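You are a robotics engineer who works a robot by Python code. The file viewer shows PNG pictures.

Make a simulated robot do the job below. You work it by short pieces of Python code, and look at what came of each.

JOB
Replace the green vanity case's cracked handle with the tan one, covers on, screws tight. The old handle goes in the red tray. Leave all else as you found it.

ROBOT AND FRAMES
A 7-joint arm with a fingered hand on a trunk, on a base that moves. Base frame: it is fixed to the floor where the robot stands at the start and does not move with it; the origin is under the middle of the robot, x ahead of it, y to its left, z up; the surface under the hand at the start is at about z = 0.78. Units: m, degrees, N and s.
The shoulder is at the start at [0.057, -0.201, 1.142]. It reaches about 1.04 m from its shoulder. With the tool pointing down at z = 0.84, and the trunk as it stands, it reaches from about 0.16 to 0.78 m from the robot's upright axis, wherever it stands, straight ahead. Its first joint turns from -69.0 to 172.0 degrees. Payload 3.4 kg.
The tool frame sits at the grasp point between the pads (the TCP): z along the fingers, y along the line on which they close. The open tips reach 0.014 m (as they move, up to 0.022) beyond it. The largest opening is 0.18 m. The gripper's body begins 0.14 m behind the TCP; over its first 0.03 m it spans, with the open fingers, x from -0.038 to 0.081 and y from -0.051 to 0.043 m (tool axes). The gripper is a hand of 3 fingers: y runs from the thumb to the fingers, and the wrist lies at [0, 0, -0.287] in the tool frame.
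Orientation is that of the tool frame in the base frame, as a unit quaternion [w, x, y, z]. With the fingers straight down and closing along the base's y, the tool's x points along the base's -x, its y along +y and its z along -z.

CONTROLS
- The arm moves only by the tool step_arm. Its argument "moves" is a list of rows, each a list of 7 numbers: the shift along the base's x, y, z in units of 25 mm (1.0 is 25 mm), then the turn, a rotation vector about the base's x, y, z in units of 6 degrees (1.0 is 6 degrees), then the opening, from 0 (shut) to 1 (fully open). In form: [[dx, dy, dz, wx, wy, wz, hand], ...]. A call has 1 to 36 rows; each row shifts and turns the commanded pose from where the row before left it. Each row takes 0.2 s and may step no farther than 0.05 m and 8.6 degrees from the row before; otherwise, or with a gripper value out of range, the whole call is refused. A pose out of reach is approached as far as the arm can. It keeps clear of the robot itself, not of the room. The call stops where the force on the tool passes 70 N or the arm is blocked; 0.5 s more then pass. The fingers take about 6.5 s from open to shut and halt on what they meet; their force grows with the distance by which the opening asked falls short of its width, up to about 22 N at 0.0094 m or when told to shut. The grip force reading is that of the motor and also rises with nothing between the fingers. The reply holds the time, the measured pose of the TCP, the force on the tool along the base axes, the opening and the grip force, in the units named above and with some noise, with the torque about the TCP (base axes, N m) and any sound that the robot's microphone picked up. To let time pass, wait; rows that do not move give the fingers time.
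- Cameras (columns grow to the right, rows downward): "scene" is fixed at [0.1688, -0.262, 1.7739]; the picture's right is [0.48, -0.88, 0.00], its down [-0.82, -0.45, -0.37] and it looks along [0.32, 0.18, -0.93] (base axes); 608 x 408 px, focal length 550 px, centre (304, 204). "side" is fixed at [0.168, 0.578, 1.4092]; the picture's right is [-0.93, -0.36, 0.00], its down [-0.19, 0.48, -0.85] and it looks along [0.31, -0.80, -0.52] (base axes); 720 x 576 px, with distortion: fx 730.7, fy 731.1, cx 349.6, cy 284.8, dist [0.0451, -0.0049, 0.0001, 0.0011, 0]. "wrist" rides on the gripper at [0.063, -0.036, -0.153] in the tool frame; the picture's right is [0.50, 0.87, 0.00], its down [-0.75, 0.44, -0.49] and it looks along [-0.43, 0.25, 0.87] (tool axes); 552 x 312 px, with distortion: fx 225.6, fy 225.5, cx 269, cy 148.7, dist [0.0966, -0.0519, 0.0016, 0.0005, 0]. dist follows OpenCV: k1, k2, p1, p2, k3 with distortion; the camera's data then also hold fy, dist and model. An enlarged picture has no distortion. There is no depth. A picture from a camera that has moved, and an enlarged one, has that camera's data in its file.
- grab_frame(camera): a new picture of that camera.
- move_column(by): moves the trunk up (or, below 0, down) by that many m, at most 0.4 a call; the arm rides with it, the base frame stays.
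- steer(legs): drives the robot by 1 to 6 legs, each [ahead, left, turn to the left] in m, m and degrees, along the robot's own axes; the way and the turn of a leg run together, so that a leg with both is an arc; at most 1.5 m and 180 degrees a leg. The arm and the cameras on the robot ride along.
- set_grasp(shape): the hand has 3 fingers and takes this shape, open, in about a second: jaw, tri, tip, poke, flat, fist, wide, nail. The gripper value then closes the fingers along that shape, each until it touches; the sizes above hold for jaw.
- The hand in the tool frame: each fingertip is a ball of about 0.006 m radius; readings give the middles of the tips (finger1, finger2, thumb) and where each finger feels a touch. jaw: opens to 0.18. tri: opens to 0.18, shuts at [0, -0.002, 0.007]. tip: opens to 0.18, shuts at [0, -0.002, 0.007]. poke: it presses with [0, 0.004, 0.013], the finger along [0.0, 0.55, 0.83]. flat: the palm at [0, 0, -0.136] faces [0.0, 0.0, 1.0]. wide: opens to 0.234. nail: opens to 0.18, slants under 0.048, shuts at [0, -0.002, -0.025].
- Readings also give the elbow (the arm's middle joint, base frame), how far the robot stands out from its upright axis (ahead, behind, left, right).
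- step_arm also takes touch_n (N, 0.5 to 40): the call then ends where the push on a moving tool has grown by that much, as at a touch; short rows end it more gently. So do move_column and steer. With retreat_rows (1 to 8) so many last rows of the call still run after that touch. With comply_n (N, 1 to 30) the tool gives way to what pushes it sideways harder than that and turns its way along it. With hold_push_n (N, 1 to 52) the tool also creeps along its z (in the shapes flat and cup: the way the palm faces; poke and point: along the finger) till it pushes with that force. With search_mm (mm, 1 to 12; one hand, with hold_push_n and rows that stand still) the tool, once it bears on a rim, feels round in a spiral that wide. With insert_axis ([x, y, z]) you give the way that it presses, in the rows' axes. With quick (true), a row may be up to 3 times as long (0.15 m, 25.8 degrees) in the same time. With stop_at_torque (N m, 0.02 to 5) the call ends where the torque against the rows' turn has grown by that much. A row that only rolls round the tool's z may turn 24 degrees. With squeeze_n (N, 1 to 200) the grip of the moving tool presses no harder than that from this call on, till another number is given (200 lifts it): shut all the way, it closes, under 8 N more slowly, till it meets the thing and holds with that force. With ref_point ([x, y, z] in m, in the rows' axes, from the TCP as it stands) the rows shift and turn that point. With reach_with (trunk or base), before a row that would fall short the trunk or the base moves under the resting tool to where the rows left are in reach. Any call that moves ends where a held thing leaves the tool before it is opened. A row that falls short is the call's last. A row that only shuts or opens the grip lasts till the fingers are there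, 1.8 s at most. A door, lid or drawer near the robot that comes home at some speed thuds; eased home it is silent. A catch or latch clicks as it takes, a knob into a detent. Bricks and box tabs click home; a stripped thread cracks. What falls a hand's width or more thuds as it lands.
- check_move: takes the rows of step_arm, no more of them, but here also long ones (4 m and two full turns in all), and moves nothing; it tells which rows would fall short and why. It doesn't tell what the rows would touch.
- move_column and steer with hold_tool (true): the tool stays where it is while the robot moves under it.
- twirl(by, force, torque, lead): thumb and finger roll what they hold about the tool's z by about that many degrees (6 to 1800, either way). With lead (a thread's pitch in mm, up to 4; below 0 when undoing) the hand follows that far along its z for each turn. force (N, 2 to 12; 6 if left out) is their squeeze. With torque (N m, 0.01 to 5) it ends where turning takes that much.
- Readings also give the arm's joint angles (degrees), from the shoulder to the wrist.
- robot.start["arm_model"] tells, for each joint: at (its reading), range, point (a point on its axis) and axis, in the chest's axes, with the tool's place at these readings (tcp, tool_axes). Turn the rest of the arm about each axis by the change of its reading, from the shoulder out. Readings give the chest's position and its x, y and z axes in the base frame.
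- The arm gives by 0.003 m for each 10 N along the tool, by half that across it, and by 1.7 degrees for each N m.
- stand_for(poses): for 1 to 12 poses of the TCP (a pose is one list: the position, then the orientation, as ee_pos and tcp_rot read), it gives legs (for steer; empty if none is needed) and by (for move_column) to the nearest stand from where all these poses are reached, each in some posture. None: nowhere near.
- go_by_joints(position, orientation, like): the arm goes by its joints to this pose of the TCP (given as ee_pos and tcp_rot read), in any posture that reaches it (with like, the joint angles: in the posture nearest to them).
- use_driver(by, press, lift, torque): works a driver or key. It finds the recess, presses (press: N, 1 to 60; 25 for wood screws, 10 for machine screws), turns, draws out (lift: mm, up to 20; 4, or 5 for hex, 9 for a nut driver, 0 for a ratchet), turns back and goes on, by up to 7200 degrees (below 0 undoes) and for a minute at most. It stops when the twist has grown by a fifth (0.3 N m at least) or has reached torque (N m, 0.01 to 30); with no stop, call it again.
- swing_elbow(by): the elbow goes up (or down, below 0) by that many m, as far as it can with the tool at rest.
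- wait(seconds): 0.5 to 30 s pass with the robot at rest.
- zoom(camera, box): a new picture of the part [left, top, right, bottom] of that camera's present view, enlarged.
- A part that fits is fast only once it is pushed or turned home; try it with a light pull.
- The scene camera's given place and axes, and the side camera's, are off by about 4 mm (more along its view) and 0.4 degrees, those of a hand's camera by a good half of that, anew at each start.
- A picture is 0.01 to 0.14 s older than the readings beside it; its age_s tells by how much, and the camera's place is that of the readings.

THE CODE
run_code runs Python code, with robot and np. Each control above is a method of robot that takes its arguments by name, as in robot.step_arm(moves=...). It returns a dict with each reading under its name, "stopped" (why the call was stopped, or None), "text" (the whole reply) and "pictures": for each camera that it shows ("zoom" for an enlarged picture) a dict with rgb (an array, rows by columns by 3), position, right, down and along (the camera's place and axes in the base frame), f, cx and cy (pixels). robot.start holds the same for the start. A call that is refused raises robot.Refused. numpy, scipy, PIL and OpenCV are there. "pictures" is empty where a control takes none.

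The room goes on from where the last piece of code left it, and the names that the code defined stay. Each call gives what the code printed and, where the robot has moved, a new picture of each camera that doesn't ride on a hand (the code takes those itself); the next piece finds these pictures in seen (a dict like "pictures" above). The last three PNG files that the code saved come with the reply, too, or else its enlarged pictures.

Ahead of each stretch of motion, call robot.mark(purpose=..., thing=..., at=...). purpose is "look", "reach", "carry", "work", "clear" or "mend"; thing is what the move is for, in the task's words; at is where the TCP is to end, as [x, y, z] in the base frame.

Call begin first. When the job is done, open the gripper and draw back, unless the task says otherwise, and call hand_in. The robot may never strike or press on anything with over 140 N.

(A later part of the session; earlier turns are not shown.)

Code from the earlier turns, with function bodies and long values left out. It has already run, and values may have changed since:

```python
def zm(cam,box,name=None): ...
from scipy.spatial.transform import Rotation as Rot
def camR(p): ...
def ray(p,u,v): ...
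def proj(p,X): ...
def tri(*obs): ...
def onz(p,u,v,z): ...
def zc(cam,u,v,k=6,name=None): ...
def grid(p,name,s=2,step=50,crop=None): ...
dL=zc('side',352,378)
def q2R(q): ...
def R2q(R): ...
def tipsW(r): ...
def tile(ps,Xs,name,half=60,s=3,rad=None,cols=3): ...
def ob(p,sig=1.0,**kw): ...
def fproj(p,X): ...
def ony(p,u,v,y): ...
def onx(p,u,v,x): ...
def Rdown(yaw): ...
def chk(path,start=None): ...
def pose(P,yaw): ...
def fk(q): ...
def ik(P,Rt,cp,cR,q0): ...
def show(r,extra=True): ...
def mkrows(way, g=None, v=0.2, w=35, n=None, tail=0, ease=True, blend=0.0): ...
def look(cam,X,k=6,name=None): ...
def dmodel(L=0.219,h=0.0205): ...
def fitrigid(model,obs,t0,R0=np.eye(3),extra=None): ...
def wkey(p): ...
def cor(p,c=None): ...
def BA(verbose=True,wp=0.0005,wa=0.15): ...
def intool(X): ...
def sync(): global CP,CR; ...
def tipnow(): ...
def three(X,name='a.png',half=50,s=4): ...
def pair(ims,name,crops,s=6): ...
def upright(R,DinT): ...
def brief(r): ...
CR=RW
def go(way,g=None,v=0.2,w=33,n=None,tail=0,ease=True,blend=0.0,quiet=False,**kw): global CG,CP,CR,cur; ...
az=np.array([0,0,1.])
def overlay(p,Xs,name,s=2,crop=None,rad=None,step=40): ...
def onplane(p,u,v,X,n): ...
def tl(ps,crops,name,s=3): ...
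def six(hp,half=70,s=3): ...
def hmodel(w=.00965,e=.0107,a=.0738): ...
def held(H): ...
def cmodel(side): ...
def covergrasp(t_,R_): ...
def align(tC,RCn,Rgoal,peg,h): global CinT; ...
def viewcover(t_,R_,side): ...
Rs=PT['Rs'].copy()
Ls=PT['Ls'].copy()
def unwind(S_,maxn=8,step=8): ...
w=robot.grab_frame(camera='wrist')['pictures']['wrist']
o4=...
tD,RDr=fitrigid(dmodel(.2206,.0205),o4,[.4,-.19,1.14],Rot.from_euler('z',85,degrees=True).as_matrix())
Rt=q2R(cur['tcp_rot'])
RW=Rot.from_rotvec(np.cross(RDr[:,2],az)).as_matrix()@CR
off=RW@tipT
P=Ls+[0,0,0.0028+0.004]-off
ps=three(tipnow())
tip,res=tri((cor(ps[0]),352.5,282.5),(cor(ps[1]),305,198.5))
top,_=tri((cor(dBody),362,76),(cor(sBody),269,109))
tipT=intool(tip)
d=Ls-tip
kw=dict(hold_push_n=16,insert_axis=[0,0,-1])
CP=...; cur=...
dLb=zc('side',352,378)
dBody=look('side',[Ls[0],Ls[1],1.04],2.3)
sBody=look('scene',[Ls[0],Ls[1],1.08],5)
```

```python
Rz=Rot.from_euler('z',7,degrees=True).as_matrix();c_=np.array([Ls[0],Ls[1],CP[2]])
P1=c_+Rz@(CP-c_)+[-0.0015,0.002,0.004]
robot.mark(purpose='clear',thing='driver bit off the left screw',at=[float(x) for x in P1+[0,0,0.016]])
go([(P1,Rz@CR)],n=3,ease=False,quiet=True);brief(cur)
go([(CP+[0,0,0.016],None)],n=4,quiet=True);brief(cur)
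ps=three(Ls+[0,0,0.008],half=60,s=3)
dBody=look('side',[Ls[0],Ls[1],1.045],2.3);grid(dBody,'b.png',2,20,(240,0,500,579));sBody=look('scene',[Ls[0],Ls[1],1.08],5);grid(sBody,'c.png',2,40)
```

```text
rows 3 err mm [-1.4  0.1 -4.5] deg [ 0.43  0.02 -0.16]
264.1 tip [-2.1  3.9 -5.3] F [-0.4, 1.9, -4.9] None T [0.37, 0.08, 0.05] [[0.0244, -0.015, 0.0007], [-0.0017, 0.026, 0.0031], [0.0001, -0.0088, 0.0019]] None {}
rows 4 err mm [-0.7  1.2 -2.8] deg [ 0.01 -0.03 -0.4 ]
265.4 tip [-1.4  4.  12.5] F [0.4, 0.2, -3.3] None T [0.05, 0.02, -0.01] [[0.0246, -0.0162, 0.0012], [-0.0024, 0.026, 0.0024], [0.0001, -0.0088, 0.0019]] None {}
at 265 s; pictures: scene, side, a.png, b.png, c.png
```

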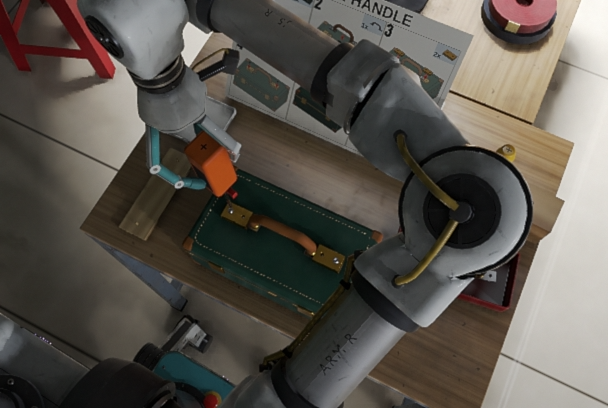

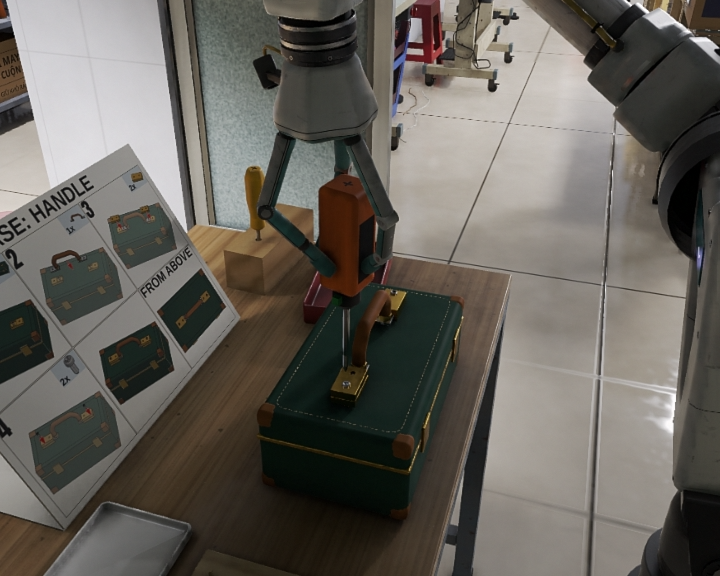

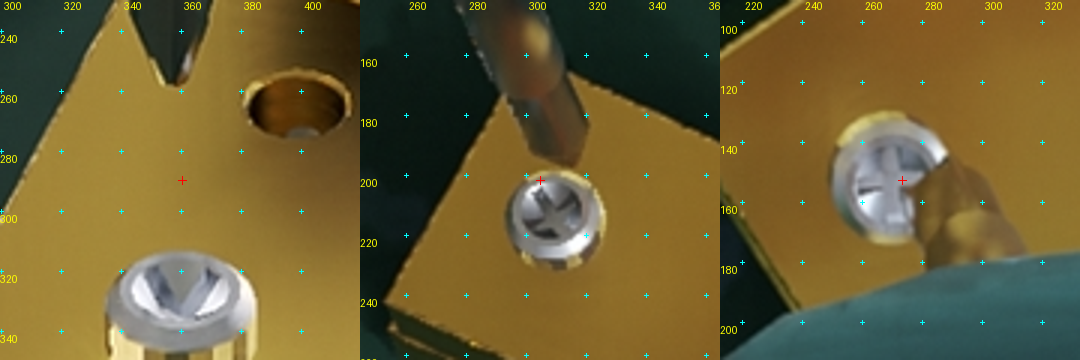

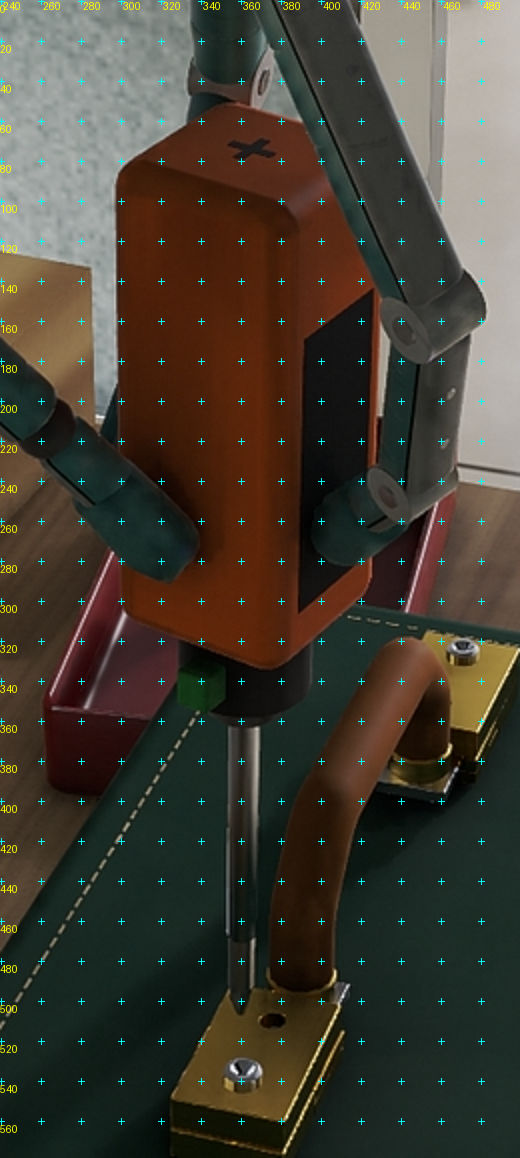

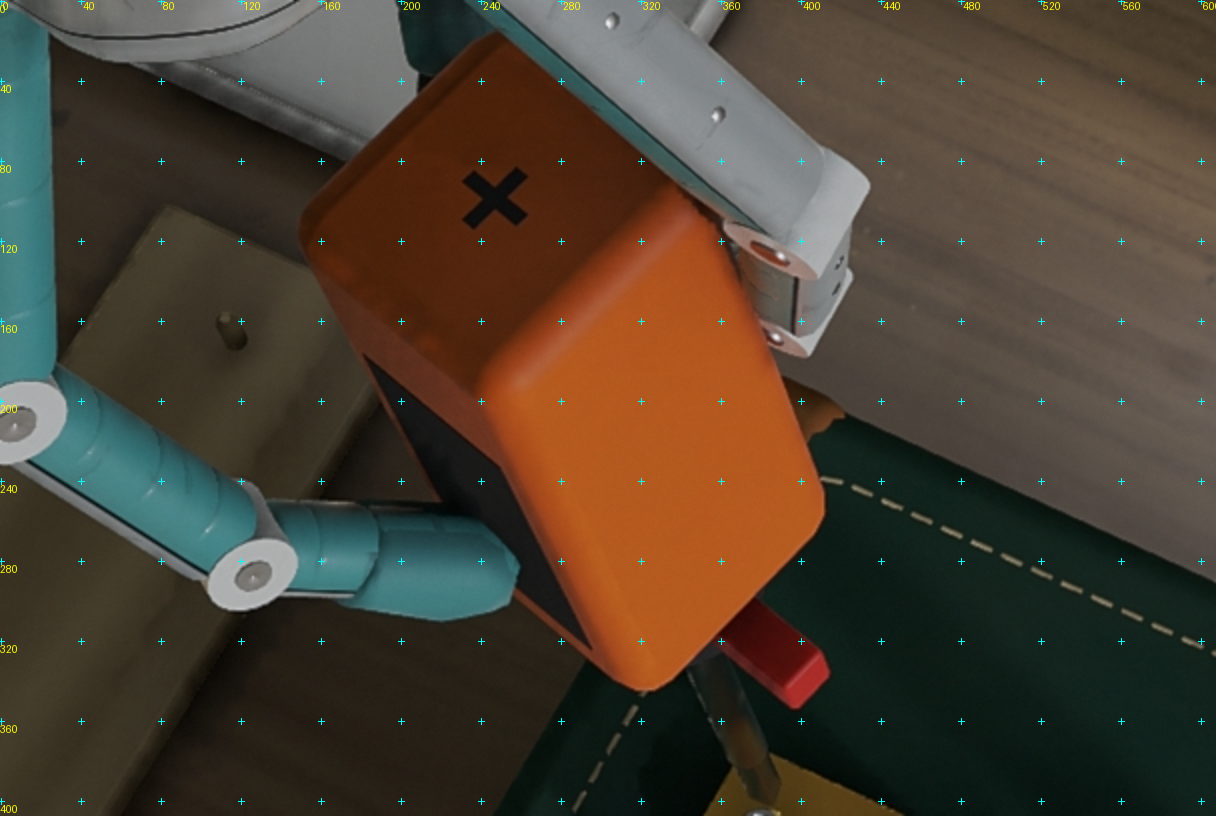

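```python
o5=[('tip',ps[0],357.5,257.5),('tip',ps[1],315.5,196.5),('top',dBody,365,73.5),('top',sBody,247,98),('Pgt',sBody,181,176),('Prt',sBody,249.5,233.5),('Prb',sBody,296,325),('Pgt',dBody,391.5,169.5),('Prt',dBody,426.5,143.5),('Pgb',dBody,388.5,307)]
tD,RDr=fitrigid(dmodel(.2206,.0205),o5,[.39,0,1.14],Rot.from_euler('z',76,degrees=True).as_matrix());print(RDr[:,2],np.degrees(np.arctan2(RDr[1,0],RDr[0,0])))
tip=tD-RDr[:,2]*.2206;tipT=intool(tip);print(tip-Ls,tipT)
RBk=RDr.T@CR
def slerp(A,B,s): return Rot.from_rotvec(Rot.from_matrix(B@A.T).as_rotvec()*s).as_matrix()@A
Eh=np.array([0.6833,-0.4407,0.8520]);S_=Eh
def tp(X,s): R=slerp(CR,RBk,s);return (np.array(X)-R@tipT,R)
way=[tp([tip[0],tip[1],0.955],0.03),tp([tip[0]+0.05,tip[1]-0.05,0.972],0.15),tp([0.60,-0.415,0.968],0.88),tp(Eh+[0,0,0.05],1),tp(Eh+[0,0,0.009],1)]
rows,_,_=mkrows(way,0,v=0.18,blend=0.025);print(len(rows),robot.check_move(moves=rows)['text'])
robot.mark(purpose='carry',thing='electric driver back to its block',at=[float(x) for x in way[-1][0]-[0,0,0.074]])
go(way,v=0.18,blend=0.025,tail=1);brief(cur)
ps=three(tipnow())
dBody=look('side',[Eh[0],Eh[1],0.99],3);grid(dBody,'b.png',1.8,40,(150,0,560,579));sBody=look('scene',[Eh[0],Eh[1],1.0],5);grid(sBody,'c.png',2,40)
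```

```text
res {'tipsi': 0.8, 'tipsc': 1.0, 'topsi': 0.4, 'topsc': 2.2, 'Pgtsc': 0.6, 'Prtsc': 0.5, 'Prbsc': 0.6, 'Pgtsi': 1.2, 'Prtsi': 1.5, 'Pgbsi': 1.2} []
[-0.0222  0.0307  0.9993] 78.08064864648328
[ 0.0016 -0.003   0.0127] [ 0.0113 -0.0034  0.1451]
24 every row is in reach
fingertips at the last pose, as now bent (base frame): [[0.694, -0.464, 1.0], [0.685, -0.415, 1.0], [0.707, -0.443, 0.998]]
time_s: 271.4
ee_pos: [0.7008, -0.4368, 1.0011]
tcp_rot: [-0.032, -0.366, 0.93, 0.031]
contact_force: [-0.1, -0.9, -2.8]
torque: [-0.01, -0.06, 0.0]
finger_gap: 0.0284
gripper_force: 21.8
fingertips: [[0.0246, -0.0162, 0.0012], [-0.0024, 0.026, 0.0024], [0.0, -0.0095, 0.0026]]
touch: [[0.0224, -0.0128, 0.0015], [-0.0013, 0.0229, 0.0038], [0.0013, -0.007, 0.0029]]
joint angles: [115.4, 37.1, -114.5, 28.3, -70.8, 101.8, 36.4]
joints allow a turn about the tool's z of: [130.0, -200.0]
rows 25 err mm [-0.8 -0.2 -4.3] deg [-0.46 -0.2  -0.13]
271.4 tip [-0.4 -1.3  4.7] F [-0.1, -0.9, -2.8] None T [-0.01, -0.06, 0.0] [[0.0246, -0.0162, 0.0012], [-0.0024, 0.026, 0.0024], [0.0, -0.0095, 0.0026]] None {}
at 271 s; pictures: scene, side, a.png, b.png, c.png
```

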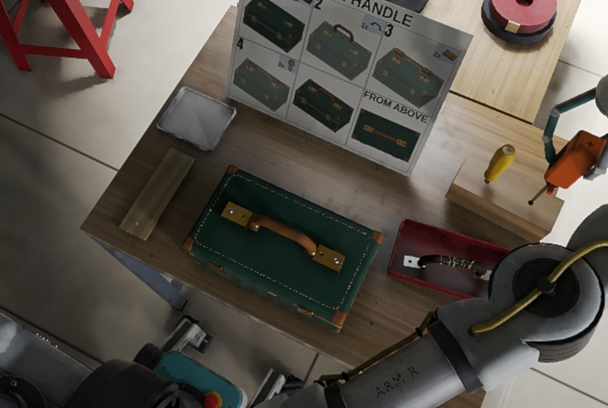

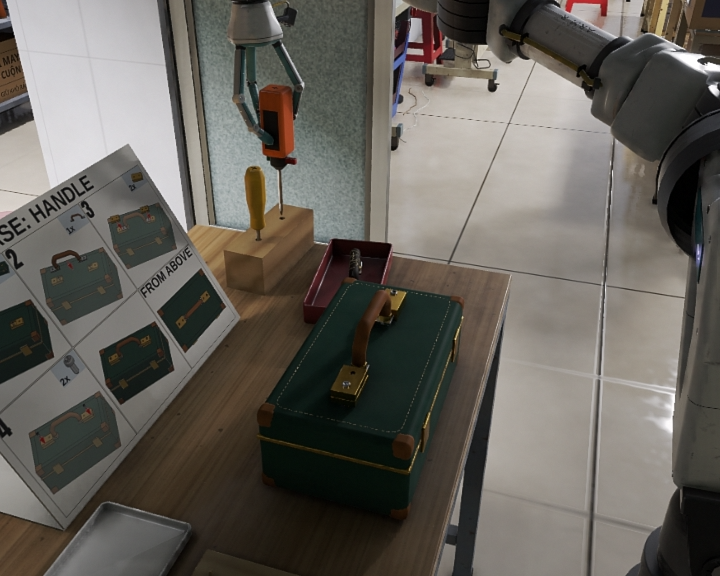

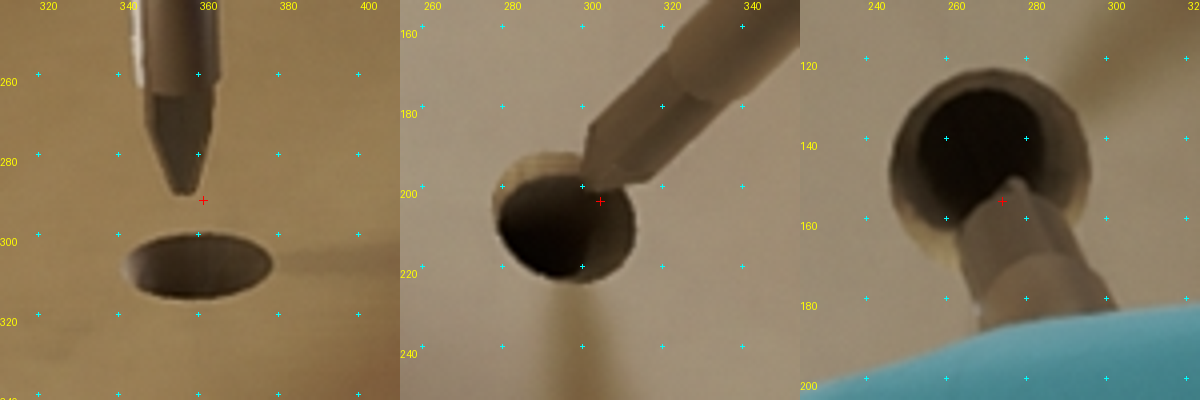

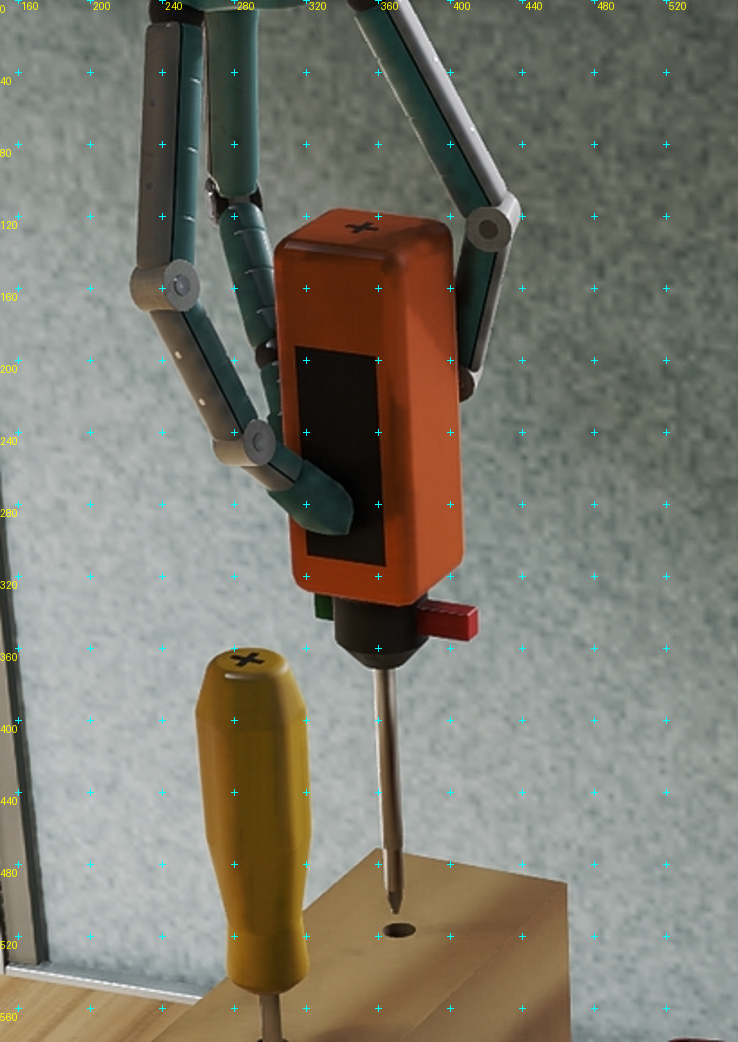

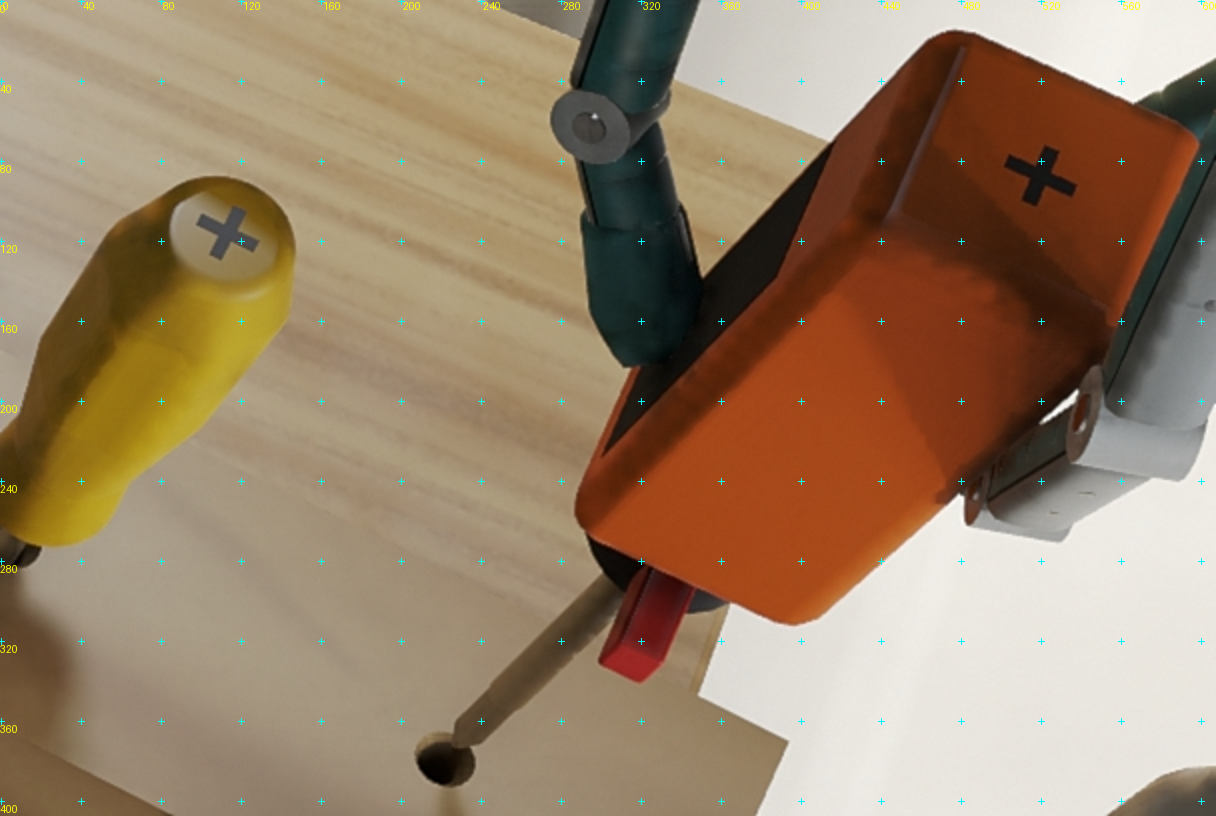

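```python
tip,res=tri((cor(ps[0]),356.5,289.5),(cor(ps[1]),299.5,200.5));h,res2=tri((cor(ps[0]),359.5,308),(cor(ps[1]),294.5,208));top,_=tri((cor(dBody),351,126.5),(cor(sBody),519.5,87.5))
print(tip-h,h,np.degrees((top-tip)[:2]/.2206))
tipT=intool(tip);S_=h
a_=(top-tip)/np.linalg.norm(top-tip);Rn_=Rot.from_rotvec(np.cross(a_,az)).as_matrix()@CR
CP=CP+[0,0,-0.004]
d=h-tip;d[2]=0
P0=CP+d+(CR@tipT-Rn_@tipT)
go([(P0+[0,0,-0.004],Rn_),(P0+[0,0,-0.075],None)],v=0.025,ease=False,touch_n=5,quiet=True);brief(cur)
if (tipnow()-h)[2]<-0.062:
    robot.mark(purpose='clear',thing='electric driver',at=[float(x) for x in CP])
    Rr=Rot.from_rotvec(-CR[:,2]*np.radians(51)).as_matrix()@CR
    try: go([(CP,Rr)],g=0.40,n=3,ease=False,tail=4)
    except robot.Refused as ex:
        print(ex);go([(CP,Rr)],g=0.40,n=3,ease=False,tail=4,quick=True)
sE2=zc('scene',555,178,6);grid(sE2,'a.png',2,40)
dD2=zc('side',275,172,6);grid(dD2,'b.png',1.8,40,(160,0,560,579))
wB=zm('wrist',[170,30,410,270]);wB['cam']='wrist';grid(wB,'c.png',2.5,20,(110,0,450,312))
```

```text
[-0.      0.0008  0.0061] [ 0.683  -0.4408  0.852 ] [-0.0509  0.1415]
time_s: 275.5
ee_pos: [0.7004, -0.4366, 0.9303]
tcp_rot: [-0.033, -0.366, 0.93, 0.031]
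contact_force: [0.8, -0.4, -2.1]
torque: [-0.06, -0.04, 0.04]
finger_gap: 0.0287
gripper_force: 21.7
fingertips: [[0.0246, -0.0162, 0.0012], [-0.0024, 0.026, 0.0024], [0.0001, -0.0086, 0.002]]
touch: [[0.0223, -0.0132, 0.0007], [-0.0008, 0.0231, 0.0027], [0.0012, -0.0075, 0.0031]]
joint angles: [110.2, 40.1, -113.4, 34.2, -71.2, 95.3, 39.2]
joints allow a turn about the tool's z of: [130.0, -210.0]
stopped in row 16: the force on the tool changed by as much as was asked; the commanded pose now lies on the row's line, as far along as the tool got
rows 16 err mm [-1.4  1.1  0. ] deg [-0.64 -0.14 -0.13]
275.5 tip [ -0.7   0.9 -64.7] F [0.8, -0.4, -2.1] None T [-0.06, -0.04, 0.04] [[0.0246, -0.0162, 0.0012], [-0.0024, 0.026, 0.0024], [0.0001, -0.0086, 0.002]] stopped in row 16: the force on the tool changed by as much as was asked; the commanded pose now lies on the row's line, as far along as the tool got {}
time_s: 277.7
ee_pos: [0.7003, -0.437, 0.9301]
tcp_rot: [0.013, 0.728, -0.684, -0.046]
contact_force: [0.5, -0.1, 0.4]
mean force: [-0.05, 0.32, 0.23]
torque: [0.0, 0.0, -0.01]
finger_gap: 0.0716
gripper_force: 0.0
fingertips: [[0.0364, 0.0216, 0.0071], [-0.0367, 0.0204, 0.0071], [-0.001, -0.0415, 0.0066]]
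joint angles: [109.2, 40.4, -110.4, 33.7, -73.0, 96.1, -11.7]
joints allow a turn about the tool's z of: [180.0, -160.0]
rows 7 err mm [-1.5  0.7 -0.2] deg [-0.07 -0.08 -0.55]
at 278 s; pictures: scene, side, a.png, b.png, c.png
```

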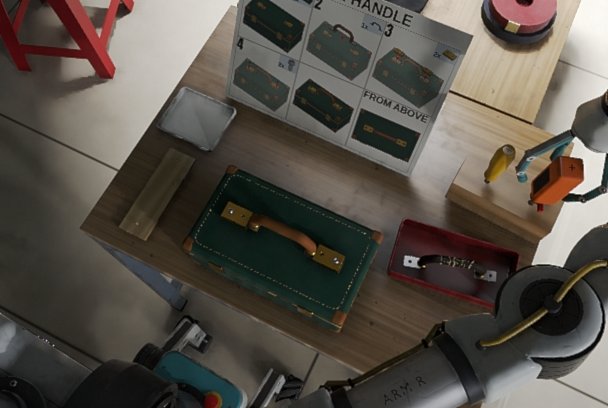

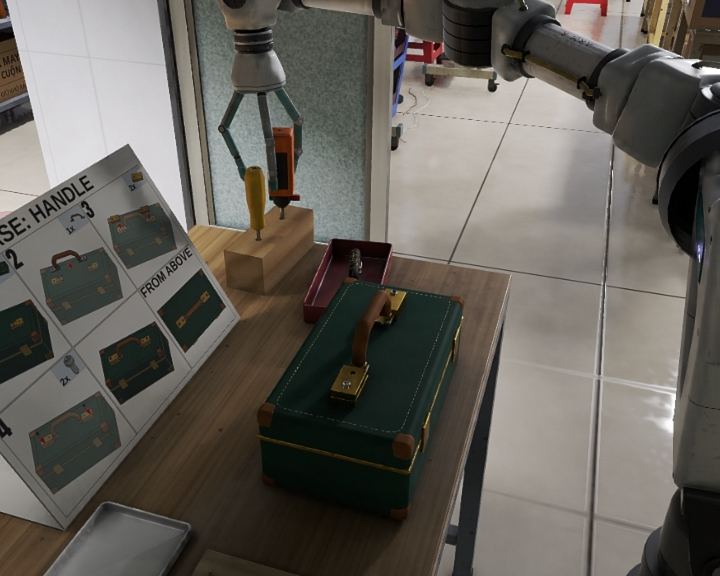

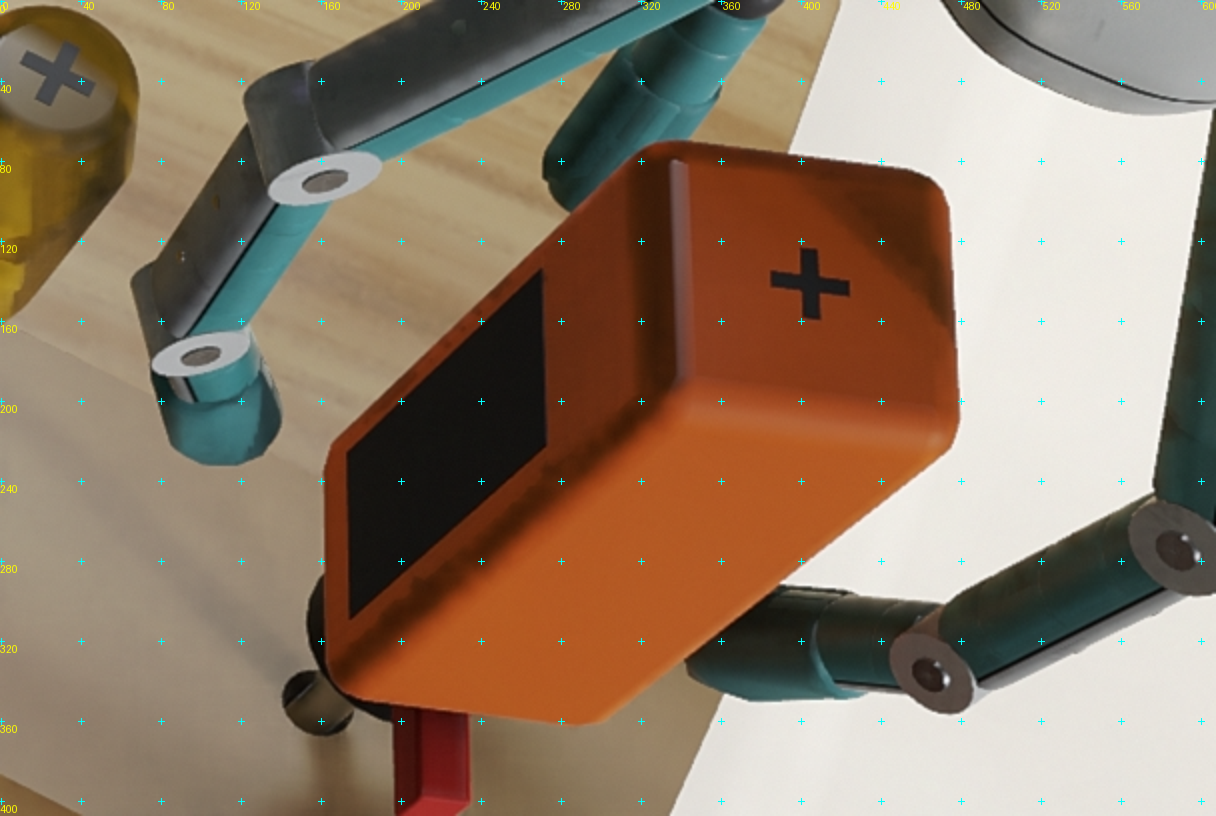

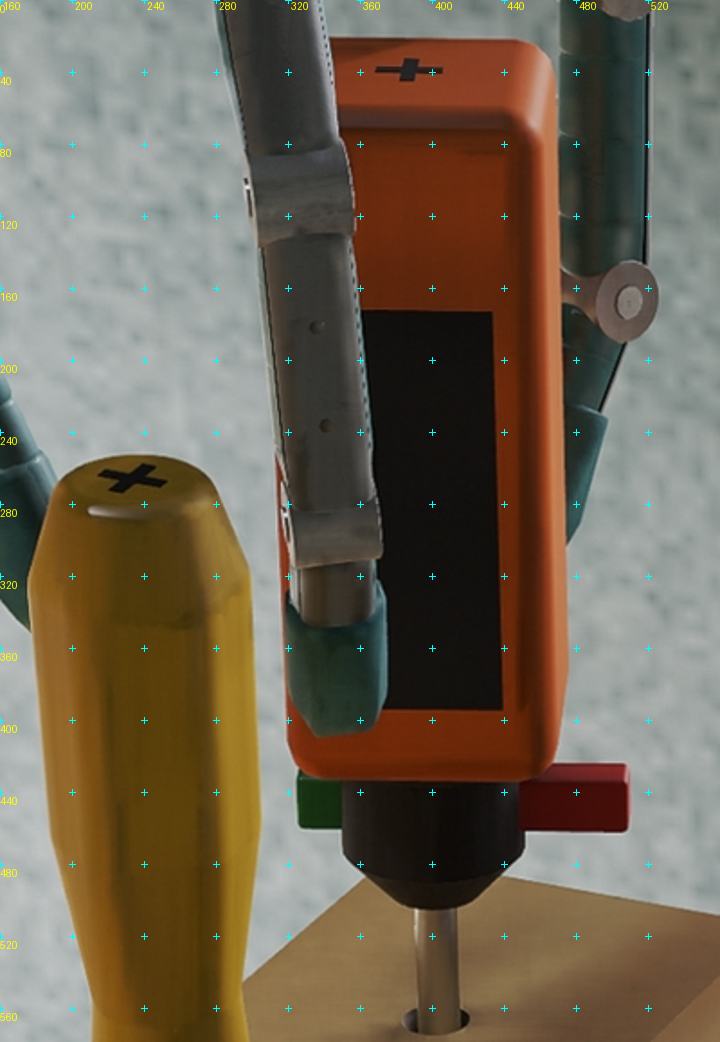

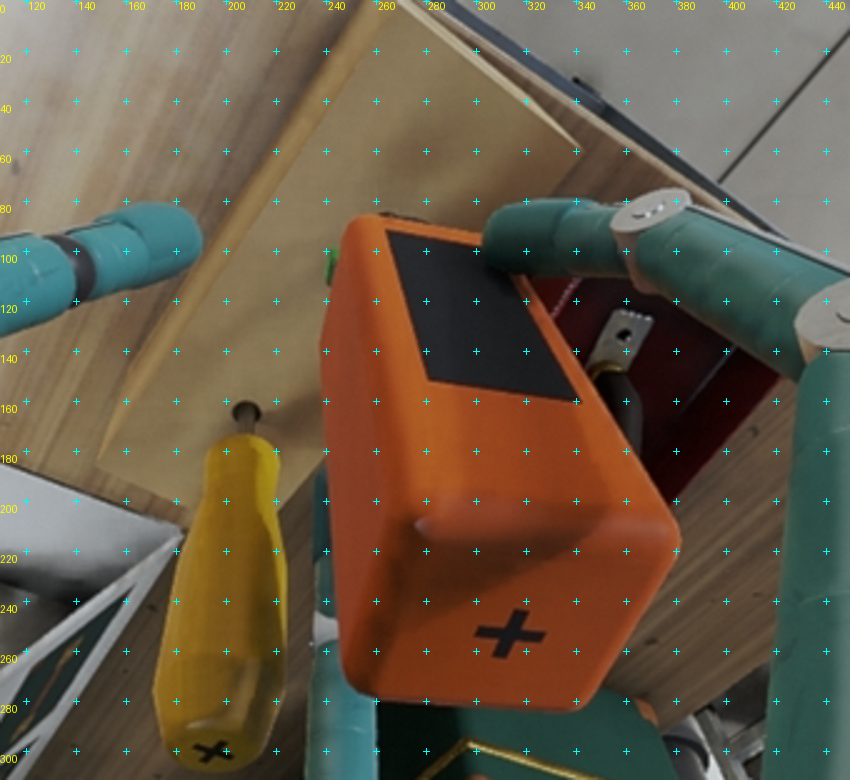

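```python
od=[('top',sE2,404.5,141.5),('top',dD2,387,38.5),('Prt',dD2,433.5,173),('Prb',dD2,439,394.5),('Pgt',sE2,270.5,134),('Prt',sE2,272.5,222),('Prb',sE2,174,309.5),('Pgb',sE2,173,225.5)]
tD,RDr=fitrigid(dmodel(.2206,.0205),od,[.684,-.44,1.008]);dyaw=np.degrees(np.arctan2(RDr[1,0],RDr[0,0]));print(tD,RDr[:,2],dyaw)
Yt,_=tri((cor(sE2),28.5,36.5),(cor(dD2),233,265.5));print(Yt)
bc=tD+RDr@[0,0,-0.1172];print('bar centre',bc)
def fingerpts(P,R,r):
    ch=np.array([[r,0.007],[r+0.017,-0.022],[r*0.5+0.055,-0.068],[0.035,-0.136]]);pts=[]
    for a in np.radians([30,150,270]):
        q=np.vstack([ch[i]+(ch[i+1]-ch[i])*s for i in range(3) for s in np.linspace(0,1,8)])
        pts.append(P+(R@np.c_[q[:,0]*np.cos(a),q[:,0]*np.sin(a),q[:,1]].T).T)
    return pts
def clear(P,R,r):
    out=[]
    for q in fingerpts(P,R,r):
        l=np.abs((RDr.T@(q-tD).T).T-[0,0,-.0536])-[.0155,.0155,.0486];db=np.linalg.norm(np.maximum(l,0),axis=1).min()-.005-.007
        l=np.abs((RDr.T@(q-tD).T).T-[-.0045,0,-.1172])-[.0256,.0035,.0043];dbar=np.linalg.norm(np.maximum(l,0),axis=1).min()-.0065
        dy=np.hypot(np.maximum(np.linalg.norm(q[:,:2]-Yt[:2],axis=1)-.0165,0),np.maximum(q[:,2]-Yt[2],0)).min()-.010
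        out.append(np.round(np.array([db,dbar,dy])*1000))
    return np.concatenate(out)
R150=Rdown(150);f2=R150@np.array([-0.0365,0.0208,0.007])
def ftip(rad,ang): return bc+[-rad*np.cos(np.radians(ang)),-rad*np.sin(np.radians(ang)),0]
way1=[(np.array([bc[0]-0.002,bc[1]-0.003,0.920]),Rdown(125)),(ftip(0.043,dyaw)-f2,R150)]
way2=[(ftip(r_,a_)-f2,R150) for r_,a_ in[(0.0335,dyaw),(0.032,dyaw*0.66),(0.0305,dyaw*0.33),(0.029,1),(0.0225,0)]]
rows,_,_=mkrows(way1+way2,0.4,v=0.03,w=33);p,R=CP.copy(),CR
for r_ in rows:
    p=p+np.array(r_[:3])*.025;R=Rot.from_rotvec(np.radians(np.array(r_[3:6])*6)).as_matrix()@R;print(p,clear(p,R,0.042))
print(robot.check_move(moves=rows)['text'])
```

```text
res {'topsc': 0.9, 'topsi': 0.7, 'Prtsi': 0.6, 'Prbsi': 0.2, 'Pgtsc': 0.5, 'Prtsc': 0.9, 'Prbsc': 0.3, 'Pgbsc': 0.2} []
[ 0.6817 -0.4453  1.008 ] [-0.0053 -0.0283  0.9996] 21.49224489718391
[ 0.6825 -0.3531  0.9777]
bar centre [ 0.6824 -0.442   0.8909]
[ 0.7012 -0.4379  0.93  ] [ 3. 33. 96. 11. 40.  9. 32. 40. 74.]
[ 0.6994 -0.4385  0.9292] [ 5. 33. 97. 11. 39. 13. 30. 38. 72.]
[ 0.6964 -0.4395  0.9277] [  7.  34. 100.  10.  37.  20.  28.  35.  68.]
[ 0.6922 -0.441   0.9257] [  9.  35. 102.   8.  34.  31.  24.  31.  63.]
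[ 0.6879 -0.4424  0.9236] [ 11.  35. 104.   6.  31.  42.  20.  26.  58.]
[ 0.6836 -0.4439  0.9216] [ 13.  36. 106.   7.  27.  52.  15.  21.  52.]
[ 0.6806 -0.4457  0.9189] [ 15.  37. 108.   9.  23.  59.  10.  17.  47.]
[ 0.6814 -0.4485  0.914 ] [ 19.  39. 110.   9.  16.  65.   9.  13.  44.]
[ 0.6823 -0.4514  0.9091] [ 23.  41. 112.  11.   9.  72.   8.  10.  40.]
[ 0.6832 -0.4543  0.9042] [ 27.  44. 114.  14.   5.  78.   7.   7.  35.]
[ 0.6841 -0.4571  0.8994] [ 31.  46. 116.  18.   6.  84.   7.   5.  31.]
[ 0.688  -0.4566  0.8979] [ 31.  47. 116.  16.   3.  83.  11.   7.  31.]
[ 0.6932 -0.4544  0.8979] [ 31.  47. 115.  11.  -3.  79.  16.  12.  34.]
[ 0.6936 -0.4487  0.8979] [ 27.  42. 109.   9.  -5.  74.  18.  17.  31.]
[ 0.6951 -0.4433  0.8979] [ 23.  37. 104.   6.  -1.  68.  21.  22.  30.]
[ 0.6987 -0.4425  0.8979] [ 24.  38. 105.   3.  -1.  67.  24.  25.  32.]
[ 0.7011 -0.4423  0.8979] [ 25.  39. 105.   1.  -2.  66.  26.  26.  34.]
[ 0.7019 -0.4422  0.8979] [ 25.  39. 105.  -0.  -2.  65.  27.  27.  35.]
every row is in reach
fingertips at the last pose, as now bent (base frame): [[0.722, -0.478, 0.89], [0.659, -0.441, 0.89], [0.722, -0.406, 0.89]]
at 278 s; pictures: scene, side
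```

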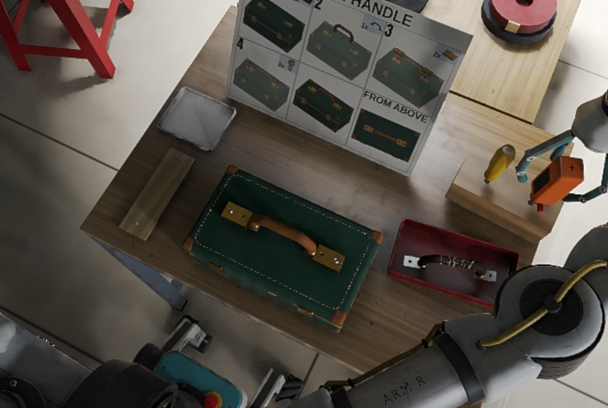

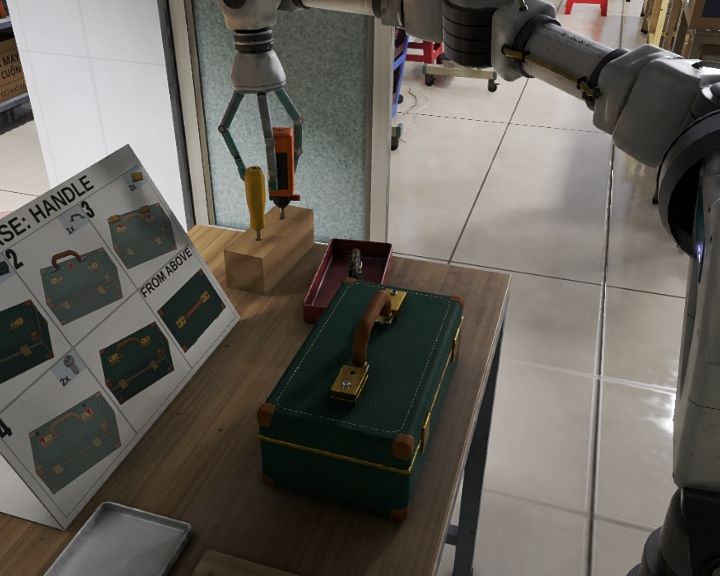

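```python
robot.mark(purpose='reach',thing="electric driver's direction bar",at=[float(x) for x in way1[-1][0]])
go(way1,v=0.04,w=33,tail=1)
print(tipsW(cur)[1]-bc,ftip(0.043,dyaw)-bc)
re=bc-RDr[:,0]*0.030
a=look('scene',re,6);overlay(a,[tipsW(cur)[1],re],'a.png',3,(180,90,430,320),[.006,0]);b=look('side',re,6);overlay(b,[tipsW(cur)[1],re],'b.png',3,(200,170,520,400),[.006,0])
```

```text
time_s: 280.4
ee_pos: [0.6833, -0.457, 0.8975]
tcp_rot: [-0.001, 0.966, -0.259, 0.0]
contact_force: [-0.3, 0.2, -0.8]
torque: [0.0, -0.01, 0.0]
finger_gap: 0.0716
gripper_force: 0.0
fingertips: [[0.0364, 0.0216, 0.0071], [-0.0367, 0.0204, 0.0071], [-0.001, -0.0415, 0.0066]]
joint angles: [109.6, 49.7, -110.0, 49.6, -77.2, 87.5, -61.7]
joints allow a turn about the tool's z of: [230.0, -110.0]
rows 12 err mm [-1.1  1.  -0.4] deg [ 0.11 -0.03 -0.02]
[-0.041  -0.0143 -0.0005] [-0.04   -0.0158  0.    ]
at 280 s; pictures: scene, side, a.png, b.png
```

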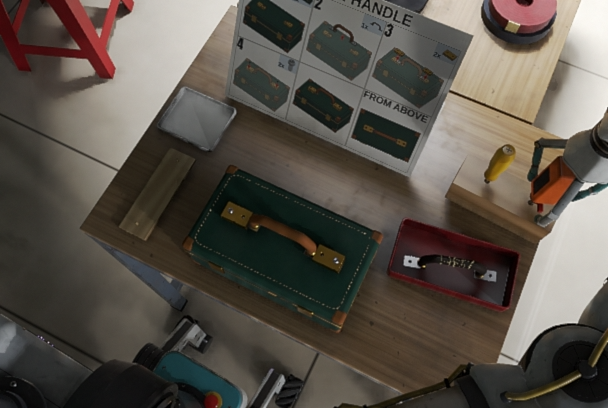

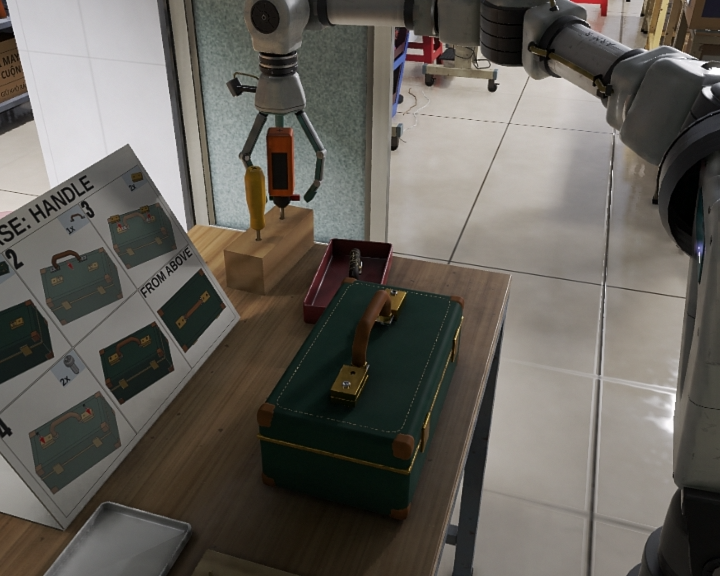

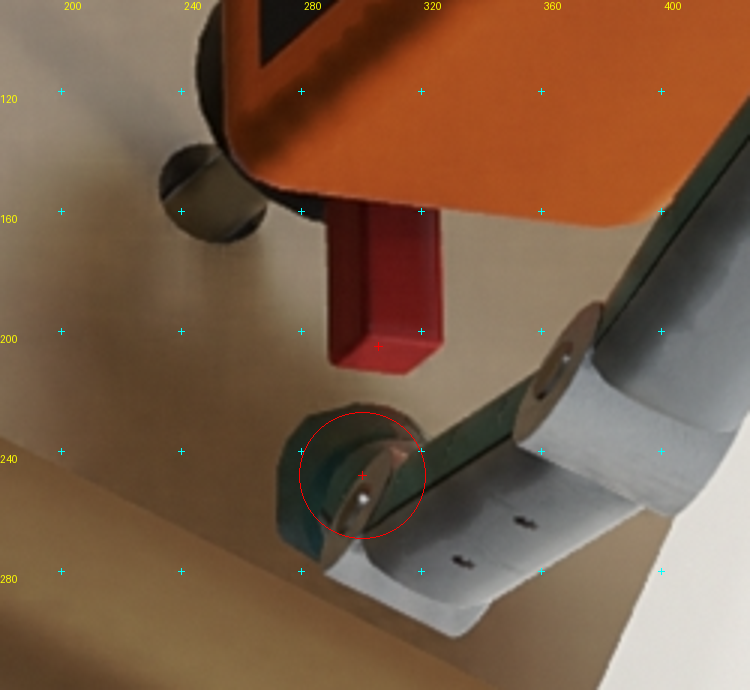

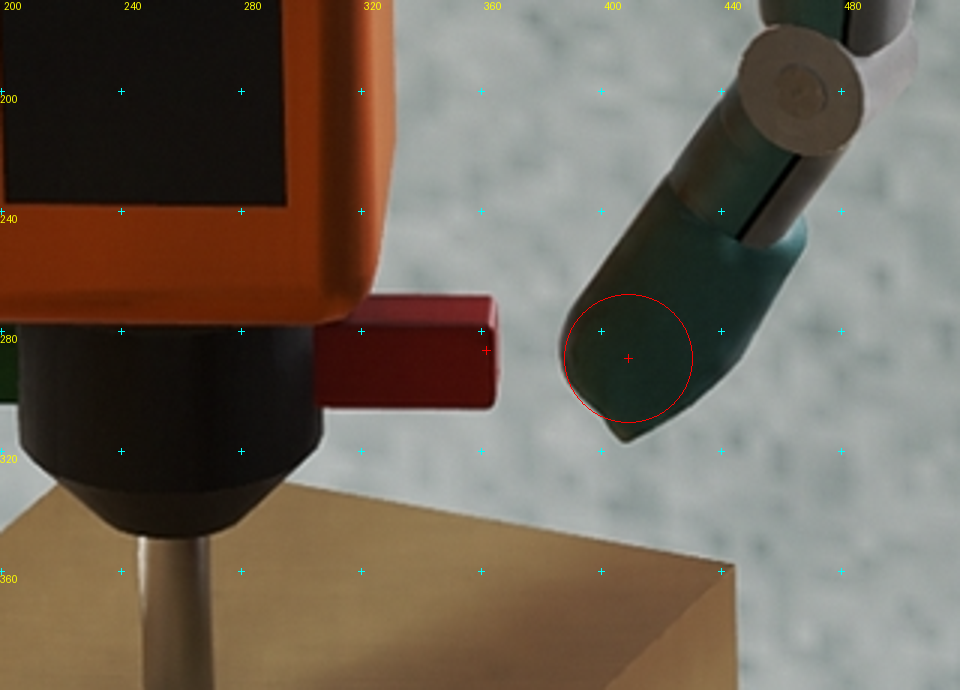

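```python
way2=[(P+[0.0005,-0.001,0],R) for P,R in way2]
robot.mark(purpose='work',thing="set the driver's direction bar back as found",at=[float(x) for x in way2[-1][0]])
go(way2,v=0.012,ease=False,touch_n=7)
print(tipsW(cur)[1]-bc)
sE2=zc('scene',555,178,6);grid(sE2,'a.png',2,40)
dD2=zc('side',275,172,6);grid(dD2,'b.png',1.8,40,(160,0,560,579))
wB=zm('wrist',[150,30,390,270]);wB['cam']='wrist';grid(wB,'c.png',2.5,20,(110,0,450,312))
```

```text
time_s: 283.6
ee_pos: [0.7007, -0.4418, 0.8957]
tcp_rot: [-0.001, 0.966, -0.259, 0.0]
contact_force: [-0.9, 0.1, -0.2]
torque: [0.03, 0.02, 0.01]
finger_gap: 0.0716
gripper_force: 0.0
fingertips: [[0.0364, 0.0216, 0.0071], [-0.0367, 0.0204, 0.0071], [-0.001, -0.0415, 0.0066]]
touch: [-, [-0.0332, 0.0167, 0.0077], -]
joint angles: [108.5, 46.3, -109.4, 45.6, -76.7, 87.7, -62.2]
joints allow a turn about the tool's z of: [230.0, -110.0]
heard: click
rows 12 err mm [-1.7  1.4 -2.2] deg [ 0.11 -0.03 -0.02]
[-0.0236  0.0009 -0.0023]
at 284 s; pictures: scene, side, a.png, b.png, c.png
```

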